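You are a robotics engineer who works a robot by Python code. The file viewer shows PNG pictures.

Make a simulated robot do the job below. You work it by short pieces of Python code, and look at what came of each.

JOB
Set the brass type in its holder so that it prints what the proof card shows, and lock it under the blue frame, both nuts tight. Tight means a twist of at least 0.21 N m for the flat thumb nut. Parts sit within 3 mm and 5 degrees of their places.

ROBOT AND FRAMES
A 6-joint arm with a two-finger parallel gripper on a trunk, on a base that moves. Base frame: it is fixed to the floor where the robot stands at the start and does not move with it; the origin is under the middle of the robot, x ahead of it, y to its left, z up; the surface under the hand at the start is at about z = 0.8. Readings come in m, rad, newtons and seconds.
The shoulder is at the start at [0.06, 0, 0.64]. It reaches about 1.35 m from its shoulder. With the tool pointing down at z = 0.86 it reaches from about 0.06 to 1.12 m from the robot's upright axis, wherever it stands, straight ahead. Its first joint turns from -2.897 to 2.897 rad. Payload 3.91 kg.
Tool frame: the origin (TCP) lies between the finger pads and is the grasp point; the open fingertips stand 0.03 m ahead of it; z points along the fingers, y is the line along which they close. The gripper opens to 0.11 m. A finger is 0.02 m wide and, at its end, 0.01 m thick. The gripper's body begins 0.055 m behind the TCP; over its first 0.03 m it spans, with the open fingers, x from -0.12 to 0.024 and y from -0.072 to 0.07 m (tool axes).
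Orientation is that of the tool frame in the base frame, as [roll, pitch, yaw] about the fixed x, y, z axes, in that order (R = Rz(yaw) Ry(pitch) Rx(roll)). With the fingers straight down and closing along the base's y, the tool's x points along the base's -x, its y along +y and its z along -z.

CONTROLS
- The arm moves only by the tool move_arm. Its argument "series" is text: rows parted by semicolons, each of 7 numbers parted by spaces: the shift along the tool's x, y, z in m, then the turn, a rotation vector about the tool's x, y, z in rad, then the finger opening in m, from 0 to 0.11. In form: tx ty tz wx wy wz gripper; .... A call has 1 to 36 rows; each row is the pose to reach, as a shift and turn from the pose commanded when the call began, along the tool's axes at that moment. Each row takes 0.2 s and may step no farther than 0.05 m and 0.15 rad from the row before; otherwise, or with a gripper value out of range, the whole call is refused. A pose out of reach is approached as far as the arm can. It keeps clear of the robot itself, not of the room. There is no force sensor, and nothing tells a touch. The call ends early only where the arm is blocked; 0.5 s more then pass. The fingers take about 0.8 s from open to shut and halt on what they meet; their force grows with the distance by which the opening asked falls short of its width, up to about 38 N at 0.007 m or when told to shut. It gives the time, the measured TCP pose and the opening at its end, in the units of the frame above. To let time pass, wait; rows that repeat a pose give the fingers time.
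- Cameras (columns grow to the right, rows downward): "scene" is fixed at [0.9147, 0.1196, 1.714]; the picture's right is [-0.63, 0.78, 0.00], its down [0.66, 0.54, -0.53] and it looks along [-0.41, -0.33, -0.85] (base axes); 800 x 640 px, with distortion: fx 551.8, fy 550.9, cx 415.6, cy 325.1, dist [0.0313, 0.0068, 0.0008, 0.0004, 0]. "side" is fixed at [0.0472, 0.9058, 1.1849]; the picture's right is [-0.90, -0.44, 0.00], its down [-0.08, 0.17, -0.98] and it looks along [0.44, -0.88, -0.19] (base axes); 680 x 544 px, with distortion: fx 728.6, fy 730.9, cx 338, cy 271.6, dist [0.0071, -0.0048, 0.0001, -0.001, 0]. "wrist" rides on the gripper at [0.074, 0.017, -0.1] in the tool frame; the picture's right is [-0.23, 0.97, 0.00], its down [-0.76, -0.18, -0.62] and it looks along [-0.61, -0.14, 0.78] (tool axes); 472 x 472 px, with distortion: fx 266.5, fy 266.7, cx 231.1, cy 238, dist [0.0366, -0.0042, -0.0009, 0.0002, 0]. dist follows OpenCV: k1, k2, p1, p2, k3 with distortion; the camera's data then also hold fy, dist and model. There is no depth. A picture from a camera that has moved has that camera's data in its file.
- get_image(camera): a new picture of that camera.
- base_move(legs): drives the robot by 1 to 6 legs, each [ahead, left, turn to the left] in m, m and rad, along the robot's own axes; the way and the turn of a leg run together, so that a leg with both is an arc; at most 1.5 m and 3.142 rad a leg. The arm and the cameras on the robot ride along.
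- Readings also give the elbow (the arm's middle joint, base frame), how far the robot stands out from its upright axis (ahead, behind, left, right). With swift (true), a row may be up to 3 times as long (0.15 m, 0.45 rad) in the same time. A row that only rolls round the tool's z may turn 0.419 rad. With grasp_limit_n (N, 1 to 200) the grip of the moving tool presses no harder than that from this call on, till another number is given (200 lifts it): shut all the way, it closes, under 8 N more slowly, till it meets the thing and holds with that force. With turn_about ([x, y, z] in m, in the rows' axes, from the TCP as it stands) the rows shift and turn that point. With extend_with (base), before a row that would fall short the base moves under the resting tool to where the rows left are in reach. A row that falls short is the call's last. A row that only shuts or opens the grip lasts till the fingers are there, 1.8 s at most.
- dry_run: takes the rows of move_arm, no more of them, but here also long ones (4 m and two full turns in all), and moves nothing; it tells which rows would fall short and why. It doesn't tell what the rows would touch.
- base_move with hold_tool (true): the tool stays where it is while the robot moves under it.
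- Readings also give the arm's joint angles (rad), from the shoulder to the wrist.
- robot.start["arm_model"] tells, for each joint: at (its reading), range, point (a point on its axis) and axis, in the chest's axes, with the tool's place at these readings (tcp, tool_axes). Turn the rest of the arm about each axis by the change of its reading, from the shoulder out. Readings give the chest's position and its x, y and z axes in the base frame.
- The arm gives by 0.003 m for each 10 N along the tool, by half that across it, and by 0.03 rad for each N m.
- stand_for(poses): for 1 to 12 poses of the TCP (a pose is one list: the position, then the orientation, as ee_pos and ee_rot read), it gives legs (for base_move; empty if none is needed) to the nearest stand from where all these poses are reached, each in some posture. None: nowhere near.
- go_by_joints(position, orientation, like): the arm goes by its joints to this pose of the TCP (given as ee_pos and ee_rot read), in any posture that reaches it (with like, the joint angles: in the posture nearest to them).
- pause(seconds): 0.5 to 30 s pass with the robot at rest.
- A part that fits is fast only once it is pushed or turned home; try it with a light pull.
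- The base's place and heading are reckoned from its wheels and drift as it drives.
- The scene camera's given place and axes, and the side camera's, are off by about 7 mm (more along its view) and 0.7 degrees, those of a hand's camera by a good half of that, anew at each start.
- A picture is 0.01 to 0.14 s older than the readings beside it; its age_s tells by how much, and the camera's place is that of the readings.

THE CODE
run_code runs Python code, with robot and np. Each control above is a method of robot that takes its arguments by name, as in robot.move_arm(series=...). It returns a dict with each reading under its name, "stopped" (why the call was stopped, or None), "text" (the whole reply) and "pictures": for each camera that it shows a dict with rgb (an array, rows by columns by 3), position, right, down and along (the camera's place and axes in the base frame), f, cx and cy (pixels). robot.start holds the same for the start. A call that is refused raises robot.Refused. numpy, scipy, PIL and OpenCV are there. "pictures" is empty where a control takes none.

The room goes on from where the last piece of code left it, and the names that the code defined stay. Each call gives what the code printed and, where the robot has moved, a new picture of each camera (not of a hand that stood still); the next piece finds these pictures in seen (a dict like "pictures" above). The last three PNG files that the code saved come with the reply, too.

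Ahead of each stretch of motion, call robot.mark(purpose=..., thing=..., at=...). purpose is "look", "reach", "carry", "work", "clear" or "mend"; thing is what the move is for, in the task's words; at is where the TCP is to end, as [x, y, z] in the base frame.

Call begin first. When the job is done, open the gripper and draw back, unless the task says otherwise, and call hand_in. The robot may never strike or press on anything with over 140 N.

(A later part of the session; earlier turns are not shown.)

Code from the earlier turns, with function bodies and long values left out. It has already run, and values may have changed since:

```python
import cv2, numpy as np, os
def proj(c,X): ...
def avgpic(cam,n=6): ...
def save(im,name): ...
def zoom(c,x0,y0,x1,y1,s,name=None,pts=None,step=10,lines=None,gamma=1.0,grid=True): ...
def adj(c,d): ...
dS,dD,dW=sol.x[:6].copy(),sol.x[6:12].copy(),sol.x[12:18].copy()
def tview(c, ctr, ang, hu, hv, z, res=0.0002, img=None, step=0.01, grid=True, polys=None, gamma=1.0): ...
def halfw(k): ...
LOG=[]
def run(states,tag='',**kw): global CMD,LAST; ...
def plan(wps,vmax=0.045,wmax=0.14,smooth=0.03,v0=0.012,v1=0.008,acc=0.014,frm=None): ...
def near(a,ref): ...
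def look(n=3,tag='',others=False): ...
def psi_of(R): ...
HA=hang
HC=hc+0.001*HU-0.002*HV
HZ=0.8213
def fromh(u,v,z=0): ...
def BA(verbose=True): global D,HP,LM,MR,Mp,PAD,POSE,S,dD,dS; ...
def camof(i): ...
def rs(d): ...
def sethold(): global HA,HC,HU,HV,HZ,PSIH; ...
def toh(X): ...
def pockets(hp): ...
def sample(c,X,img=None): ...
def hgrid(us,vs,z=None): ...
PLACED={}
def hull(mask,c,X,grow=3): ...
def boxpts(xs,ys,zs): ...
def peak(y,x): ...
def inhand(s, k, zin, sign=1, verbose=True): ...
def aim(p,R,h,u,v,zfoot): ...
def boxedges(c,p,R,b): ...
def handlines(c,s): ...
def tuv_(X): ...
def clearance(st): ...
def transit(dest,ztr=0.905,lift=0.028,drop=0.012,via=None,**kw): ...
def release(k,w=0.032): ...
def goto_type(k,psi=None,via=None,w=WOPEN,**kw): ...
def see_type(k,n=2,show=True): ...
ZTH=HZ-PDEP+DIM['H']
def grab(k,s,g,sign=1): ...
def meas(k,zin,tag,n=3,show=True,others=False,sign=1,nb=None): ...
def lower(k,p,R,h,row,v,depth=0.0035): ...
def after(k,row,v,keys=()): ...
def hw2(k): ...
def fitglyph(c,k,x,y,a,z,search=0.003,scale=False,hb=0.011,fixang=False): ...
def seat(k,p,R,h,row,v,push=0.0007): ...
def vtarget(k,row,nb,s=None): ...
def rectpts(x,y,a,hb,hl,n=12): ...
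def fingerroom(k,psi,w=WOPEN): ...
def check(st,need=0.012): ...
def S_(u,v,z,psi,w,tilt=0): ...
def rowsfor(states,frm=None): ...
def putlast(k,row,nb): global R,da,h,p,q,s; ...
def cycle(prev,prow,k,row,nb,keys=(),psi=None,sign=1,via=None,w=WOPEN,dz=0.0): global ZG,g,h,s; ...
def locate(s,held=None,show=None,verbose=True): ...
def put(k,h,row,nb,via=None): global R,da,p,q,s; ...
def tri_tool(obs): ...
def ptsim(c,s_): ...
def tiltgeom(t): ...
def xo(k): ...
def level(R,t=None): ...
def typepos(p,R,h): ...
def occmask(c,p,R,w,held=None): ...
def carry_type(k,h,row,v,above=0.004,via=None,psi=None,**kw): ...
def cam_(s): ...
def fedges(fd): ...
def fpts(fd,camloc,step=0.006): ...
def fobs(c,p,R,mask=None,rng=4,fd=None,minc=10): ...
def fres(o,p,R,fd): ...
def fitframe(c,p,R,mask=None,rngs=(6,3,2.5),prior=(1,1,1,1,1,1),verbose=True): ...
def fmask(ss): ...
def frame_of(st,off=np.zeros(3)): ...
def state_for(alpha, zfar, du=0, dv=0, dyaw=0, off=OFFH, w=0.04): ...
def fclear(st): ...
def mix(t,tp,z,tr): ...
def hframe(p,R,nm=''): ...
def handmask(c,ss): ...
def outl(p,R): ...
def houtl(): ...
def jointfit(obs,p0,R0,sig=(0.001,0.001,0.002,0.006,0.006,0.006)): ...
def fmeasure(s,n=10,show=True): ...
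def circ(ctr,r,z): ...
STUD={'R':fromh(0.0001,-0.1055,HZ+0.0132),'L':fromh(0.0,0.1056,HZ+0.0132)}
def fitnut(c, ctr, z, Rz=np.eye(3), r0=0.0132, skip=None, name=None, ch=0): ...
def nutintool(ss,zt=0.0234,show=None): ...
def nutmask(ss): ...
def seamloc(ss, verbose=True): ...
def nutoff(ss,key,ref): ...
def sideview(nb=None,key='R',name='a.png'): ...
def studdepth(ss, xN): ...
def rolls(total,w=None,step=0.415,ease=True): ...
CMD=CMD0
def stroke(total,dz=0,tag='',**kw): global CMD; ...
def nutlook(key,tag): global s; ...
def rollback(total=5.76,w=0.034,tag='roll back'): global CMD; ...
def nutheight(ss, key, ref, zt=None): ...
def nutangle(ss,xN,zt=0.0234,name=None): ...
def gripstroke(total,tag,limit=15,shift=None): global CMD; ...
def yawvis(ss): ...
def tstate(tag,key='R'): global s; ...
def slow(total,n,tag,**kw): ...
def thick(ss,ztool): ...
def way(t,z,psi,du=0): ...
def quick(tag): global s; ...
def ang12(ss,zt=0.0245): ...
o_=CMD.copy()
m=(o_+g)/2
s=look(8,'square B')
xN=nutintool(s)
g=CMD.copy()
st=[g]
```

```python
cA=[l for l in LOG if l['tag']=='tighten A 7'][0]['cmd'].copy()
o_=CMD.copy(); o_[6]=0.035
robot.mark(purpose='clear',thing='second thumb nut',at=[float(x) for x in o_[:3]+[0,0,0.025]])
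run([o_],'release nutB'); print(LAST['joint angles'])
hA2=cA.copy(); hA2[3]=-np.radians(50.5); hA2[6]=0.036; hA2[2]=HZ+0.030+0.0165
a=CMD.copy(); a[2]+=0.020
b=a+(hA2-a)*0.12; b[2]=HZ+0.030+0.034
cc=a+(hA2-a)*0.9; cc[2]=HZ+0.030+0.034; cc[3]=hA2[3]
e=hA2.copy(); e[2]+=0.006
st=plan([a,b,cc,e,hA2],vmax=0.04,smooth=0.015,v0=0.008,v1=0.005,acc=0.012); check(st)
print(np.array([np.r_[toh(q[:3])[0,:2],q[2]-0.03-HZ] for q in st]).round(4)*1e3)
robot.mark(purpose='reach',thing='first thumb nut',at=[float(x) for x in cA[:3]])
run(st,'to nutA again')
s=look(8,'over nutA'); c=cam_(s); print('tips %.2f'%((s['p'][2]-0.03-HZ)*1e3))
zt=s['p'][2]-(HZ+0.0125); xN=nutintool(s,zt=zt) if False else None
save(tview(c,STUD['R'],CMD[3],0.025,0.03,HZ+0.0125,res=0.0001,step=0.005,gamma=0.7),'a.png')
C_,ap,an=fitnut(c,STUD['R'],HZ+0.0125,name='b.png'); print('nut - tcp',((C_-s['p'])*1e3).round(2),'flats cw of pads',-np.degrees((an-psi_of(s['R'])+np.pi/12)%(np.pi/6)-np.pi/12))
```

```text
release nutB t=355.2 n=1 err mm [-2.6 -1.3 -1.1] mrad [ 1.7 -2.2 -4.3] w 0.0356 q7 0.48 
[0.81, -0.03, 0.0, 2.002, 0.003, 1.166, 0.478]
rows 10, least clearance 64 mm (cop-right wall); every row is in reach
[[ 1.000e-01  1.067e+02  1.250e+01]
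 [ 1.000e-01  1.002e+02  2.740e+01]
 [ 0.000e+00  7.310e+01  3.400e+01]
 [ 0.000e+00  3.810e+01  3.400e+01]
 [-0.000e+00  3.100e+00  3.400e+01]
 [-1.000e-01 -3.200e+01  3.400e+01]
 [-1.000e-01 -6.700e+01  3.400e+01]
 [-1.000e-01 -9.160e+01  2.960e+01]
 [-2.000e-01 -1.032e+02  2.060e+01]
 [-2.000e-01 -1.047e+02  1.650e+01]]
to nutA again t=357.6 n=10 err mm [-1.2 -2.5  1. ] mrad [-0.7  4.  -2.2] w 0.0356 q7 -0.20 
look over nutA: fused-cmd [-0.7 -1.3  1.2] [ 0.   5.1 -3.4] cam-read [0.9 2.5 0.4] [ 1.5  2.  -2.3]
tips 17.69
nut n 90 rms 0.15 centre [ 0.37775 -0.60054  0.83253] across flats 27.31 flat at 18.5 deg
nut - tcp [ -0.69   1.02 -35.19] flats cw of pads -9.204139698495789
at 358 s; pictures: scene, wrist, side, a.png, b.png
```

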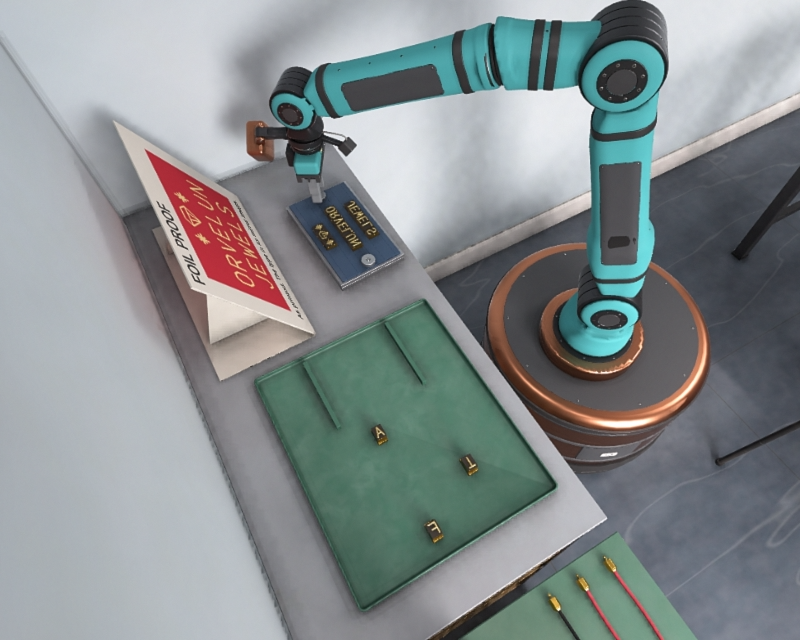

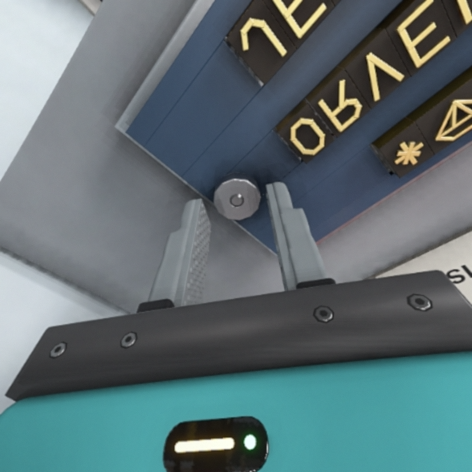

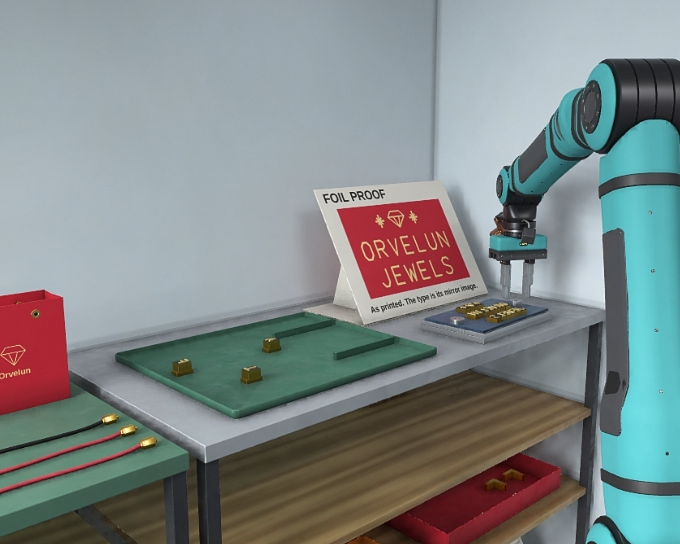

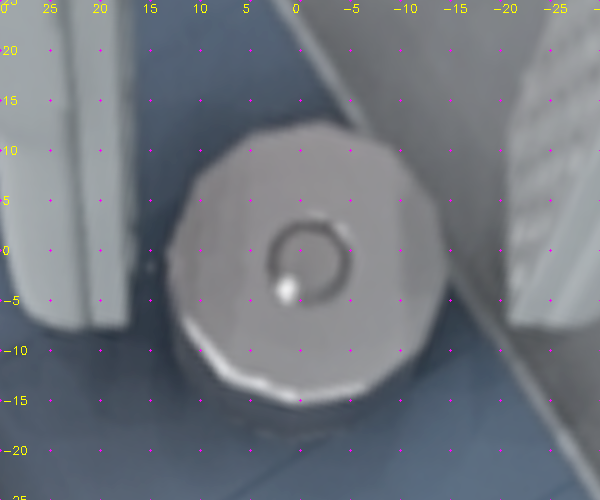

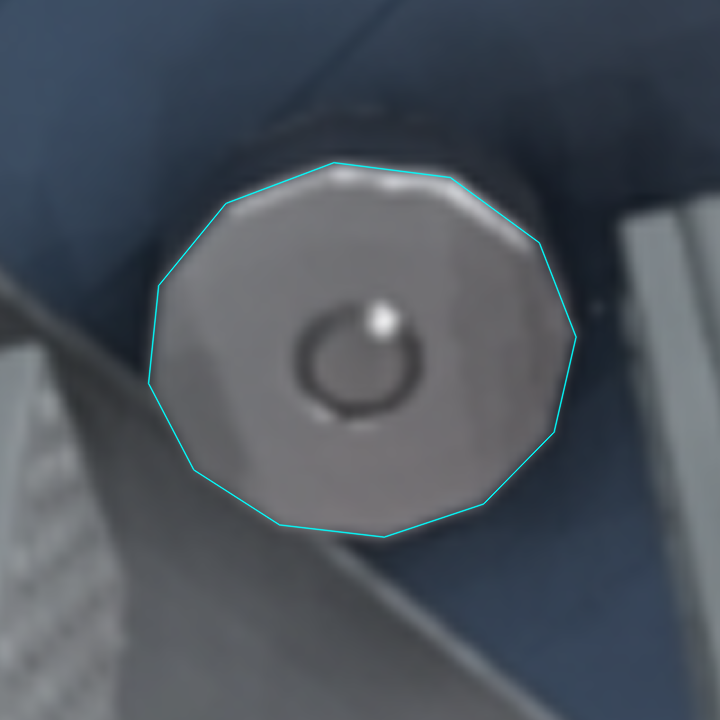

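```python
g=CMD.copy(); g[:2]+=(C_-s['p'])[:2]*0.6; g[2]=HZ+0.030+0.0058; g[6]=0.033; g[3]+=np.radians(0.8)
run(plan([g],vmax=0.006,v0=0.005,v1=0.003,acc=0.002),'down to nutA again')
s=look(6,'square A'); xN=nutintool(s); nutangle(s,xN); print('hand %.1f'%-np.degrees(near(psi_of(s['R']),CMD[3])),ang12(s),'tips %.2f'%((s['p'][2]-0.03-HZ)*1e3))
assert abs(xN[1])<0.0015 and 0.0045<s['p'][2]-0.03-HZ<0.0085
robot.mark(purpose='work',thing='first thumb nut',at=[float(x) for x in CMD[:3]])
g=CMD.copy(); g[6]=0.0; st=[g]
for i in range(1,5): q=g.copy(); q[3]-=np.radians(9)*i/4; st.append(q)
run(st,'tighten A 8',grasp_limit_n=200); lag,an=quick('tight A8'); print('hand %.1f'%-np.degrees(near(psi_of(s['R']),CMD[3])),ang12(s))
```

```text
down to nutA again t=359.0 n=3 err mm [-1.2 -1.5  2.3] mrad [-1.7  2.   0.8] w 0.0334 q7 -0.22 
look square A: fused-cmd [-0.8 -1.3  1.6] [-1.7  0.4 -0.4] cam-read [ 0.8  0.4 -1.2] [ 0.  -3.1 -2.4]
hole in tool [0.73 0.28] dia 8.52 n 36
flats -7.9 deg clockwise of the pads, across 27.11, n 180 rms 0.20
hand 49.7 [-7.23  0.16 -8.58  0.22] tips 7.44
tighten A 8 t=360.7 n=5 err mm [-0.8 -1.6  2.4] mrad [-1.4 -1.6 22.9] w 0.0251 q7 -0.08 
look tight A8: fused-cmd [-0.3 -1.8  2.1] [-1.7 -1.8 21.9] cam-read [ 0.9 -0.3 -0.6] [-0.6 -0.5 -2.1]
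hole in tool [1.14 0.06] dia 8.47 n 36
flats -10.0 deg clockwise of the pads, across 27.07, n 111 rms 0.17
   ==> psi -58.7 deg lag 22.1 seams 24.7 width 25.1 flats -10.0
hand 57.4 [-9.94  0.17 -9.86  0.21]
at 361 s; pictures: scene, wrist, side
```

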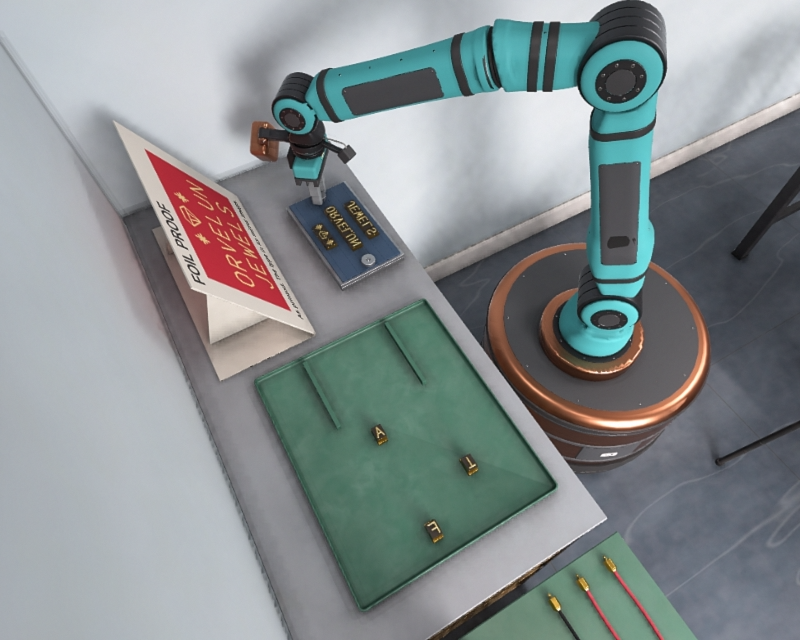

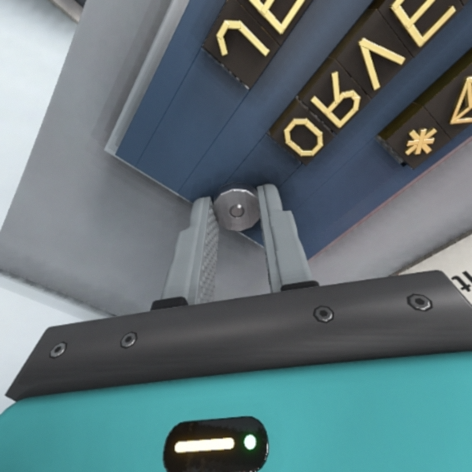

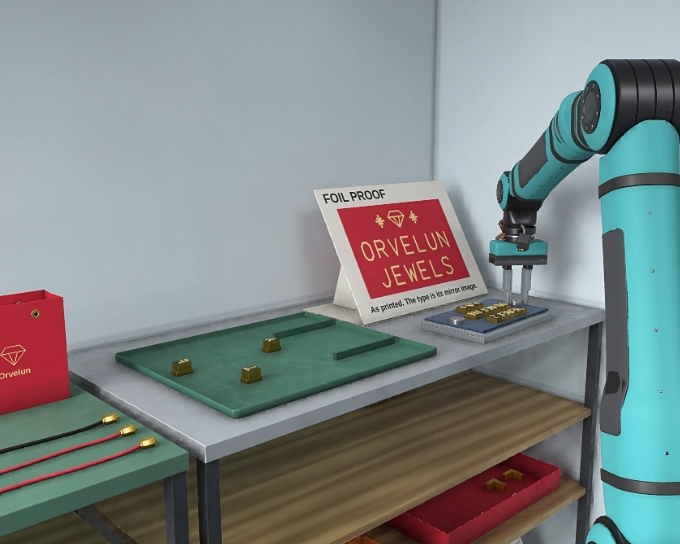

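```python
o_=CMD.copy(); o_[6]=0.038
a=o_.copy(); a[2]+=0.03; a[6]=0.045
e=o_.copy(); e[:3]=fromh(-0.03,-0.05,0.985); e[6]=0.08
st=[o_]+plan([a,e],frm=o_,vmax=0.04); check(st)
robot.mark(purpose='clear',thing='first thumb nut',at=[float(x) for x in e[:3]])
run(st,'draw back')
s=look(8,'final',others=True); c=cam_(s); cS=adj(avgpic('scene',12),dS); cD=adj(avgpic('side',12),dD)
top=tview(c,HC,HA,0.085,0.135,ZTH,res=0.00025,grid=False)
save(np.vstack([top,top[:,::-1]]),'a.png')
save(np.vstack([zoom(cD,415,275,555,345,7,grid=False),zoom(cS,270,165,410,295,7,grid=False)]),'b.png')
save(zoom(cD,310,175,490,325,5,grid=False),'c.png')
for k,(u,v) in PLACED.items():
    X=fromh(u,v,ZTH); f=fitglyph(cS,k,X[0],X[1],HA,ZTH,search=0.002,fixang=True); t_='%s scene %s ncc %.2f'%(k,((toh([f['x'],f['y'],0])[0,:2]-[u,v])*1e3).round(1),f['ncc'])
    q=proj(c,X)[0]
    if 20<q[0]<452 and 20<q[1]<260:
        f=fitglyph(c,k,X[0],X[1],HA,ZTH,search=0.003); t_+='  wrist %s %.1f deg ncc %.2f'%(((toh([f['x'],f['y'],0])[0,:2]-[u,v])*1e3).round(1),np.degrees(f['a']-HA),f['ncc'])
    print(t_)
```

```text
rows 8, least clearance 55 mm (cop-right wall); every row is in reach
draw back t=363.2 n=8 err mm [ 0.3 -0.8  1.7] mrad [-0.2  4.1  2.9] w 0.08 q7 -0.03 
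look final: fused-cmd [ 0.2 -1.5  1.8] [-1.7  3.9  1.6] cam-read [-0.2 -1.5  0.1] [-3.  -0.4 -2.5]
s2 scene [-0.1 -0. ] ncc 0.96  wrist [-1.3 -0.1] 0.1 deg ncc 0.99
D scene [ 0.5 -0.3] ncc 0.82  wrist [-1.2 -0.1] -0.1 deg ncc 0.93
s1 scene [0.4 0. ] ncc 0.94  wrist [-1.3 -0.3] -0.1 deg ncc 0.99
O scene [ 0.2 -0.4] ncc 0.87  wrist [-1.5 -0.4] 0.1 deg ncc 0.98
R scene [-0.   0.4] ncc 0.88  wrist [-1.3  0.5] 0.7 deg ncc 0.98
V scene [-0.2  0.8] ncc 0.94  wrist [-1.4  0.8] 0.1 deg ncc 0.99
En scene [0.1 1.6] ncc 0.81  wrist [-1.3  1. ] 0.2 deg ncc 0.99
Lr scene [0.5 1.6] ncc 0.87  wrist [-1.2  1. ] 0.8 deg ncc 0.99
U scene [-0.2  1.1] ncc 0.89  wrist [-1.6  0.7] 0.2 deg ncc 0.98
N scene [-0.3  1. ] ncc 0.88  wrist [-1.4  0.7] 0.2 deg ncc 0.99
J scene [-0.2 -0.5] ncc 0.91  wrist [-1.7 -0.7] 0.0 deg ncc 0.99
Em scene [-0.2 -0.6] ncc 0.80  wrist [-1.6 -0.7] -0.0 deg ncc 0.99
W scene [-0.5 -0.7] ncc 0.93  wrist [-1.8 -0.7] 0.1 deg ncc 0.98
Ec scene [-0.   0.1] ncc 0.86  wrist [-1.5 -0.2] 0.2 deg ncc 0.98
Ll scene [0.3 1.1] ncc 0.88  wrist [-1.4 -0.2] 0.9 deg ncc 0.98
S scene [ 0.1 -0.1] ncc 0.86
at 363 s; pictures: scene, wrist, side, a.png, b.png, c.png
```

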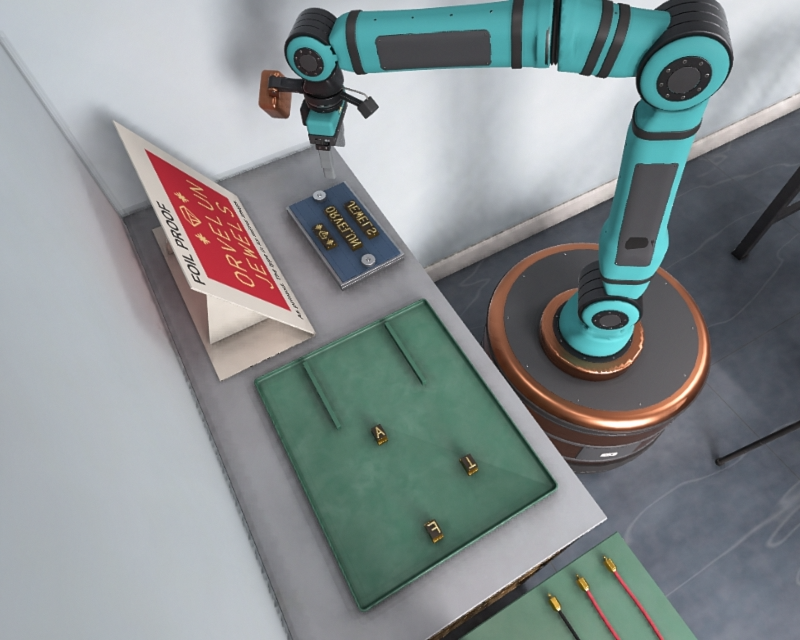

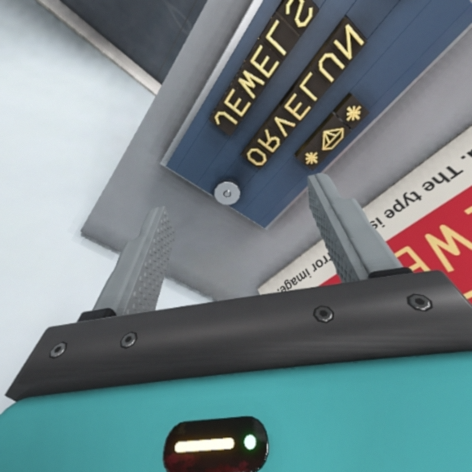

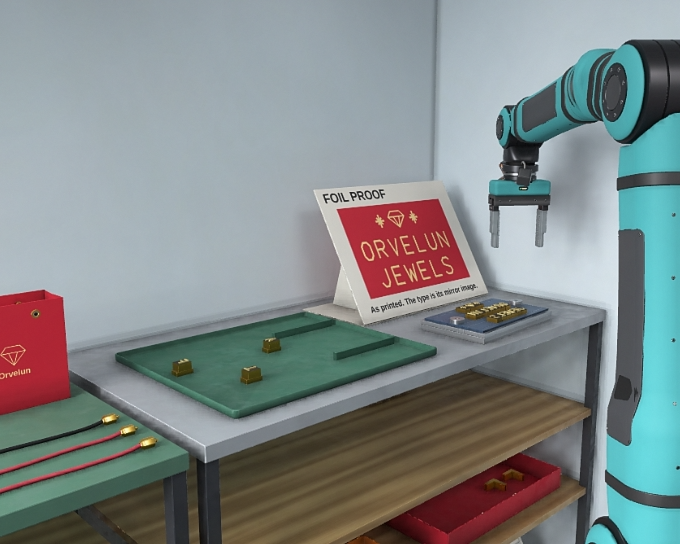

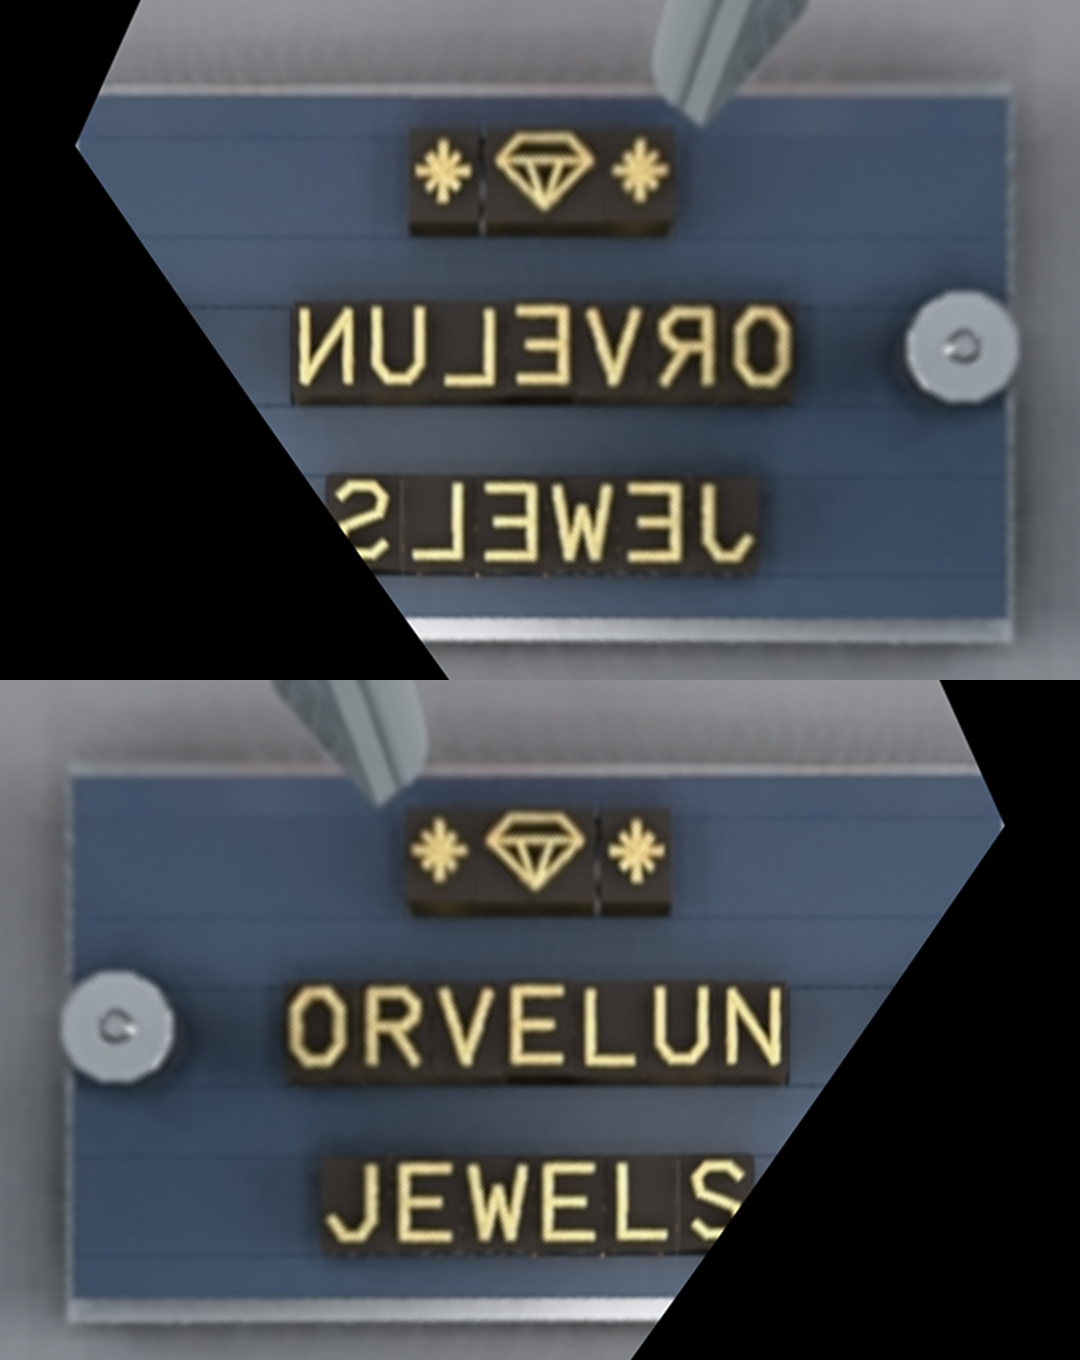

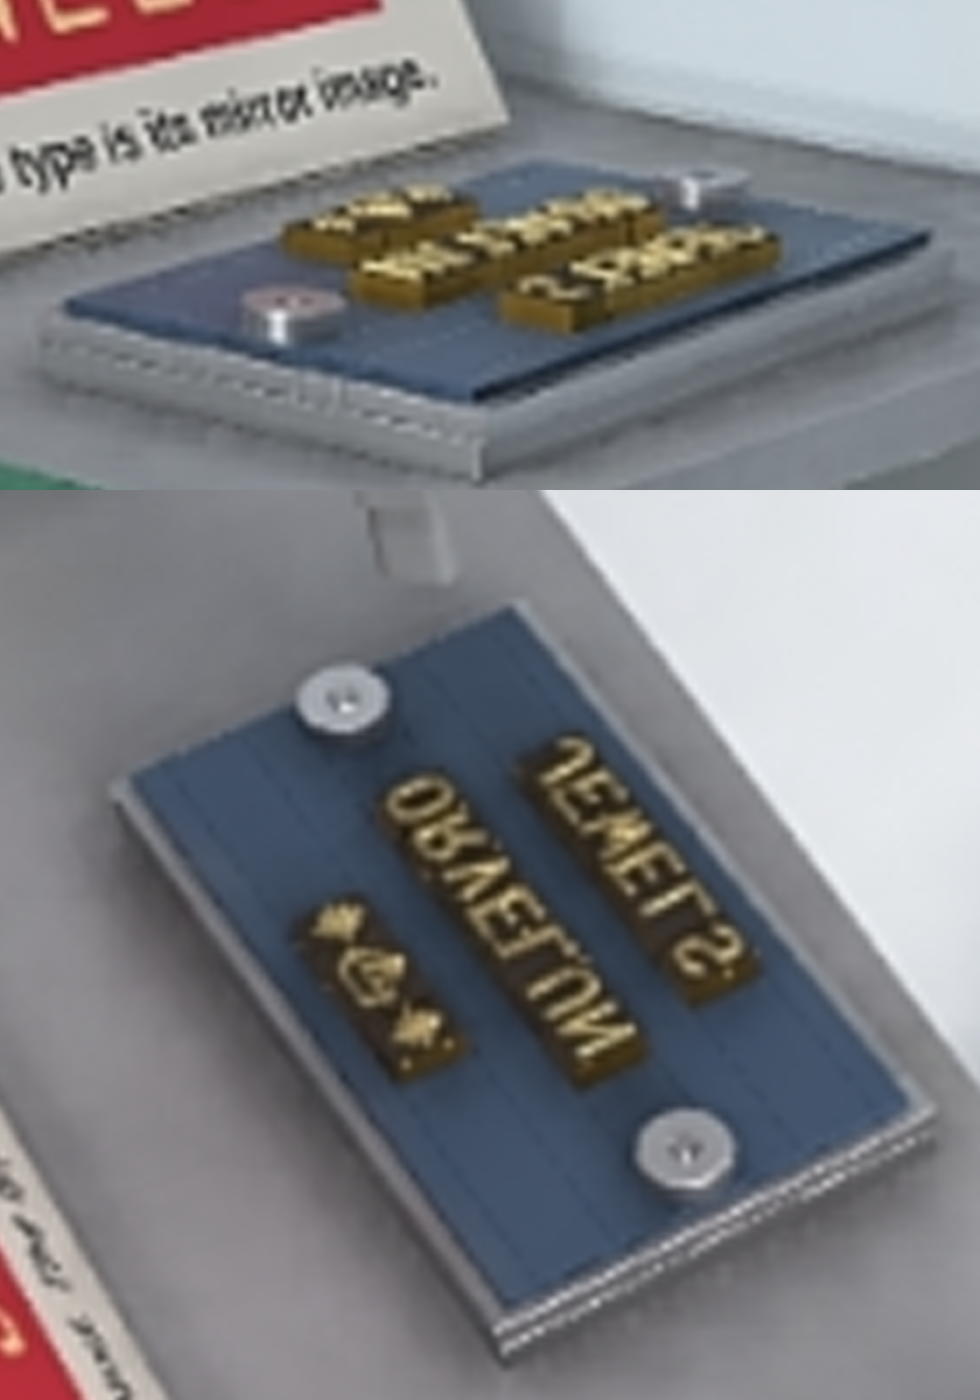

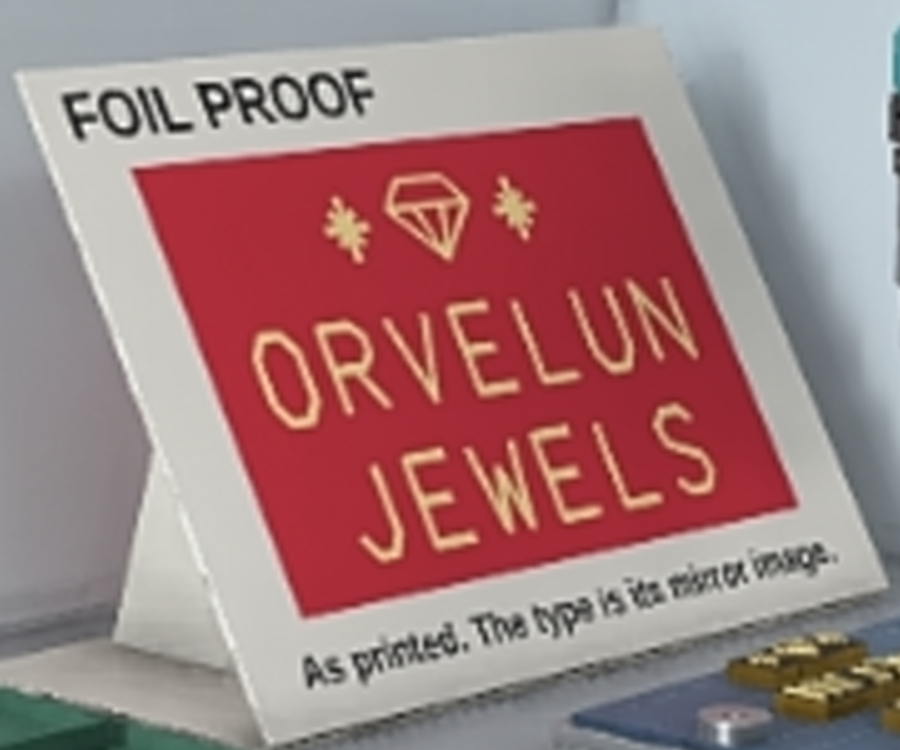

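Request:
hand_in()

```text
Handed in.
```

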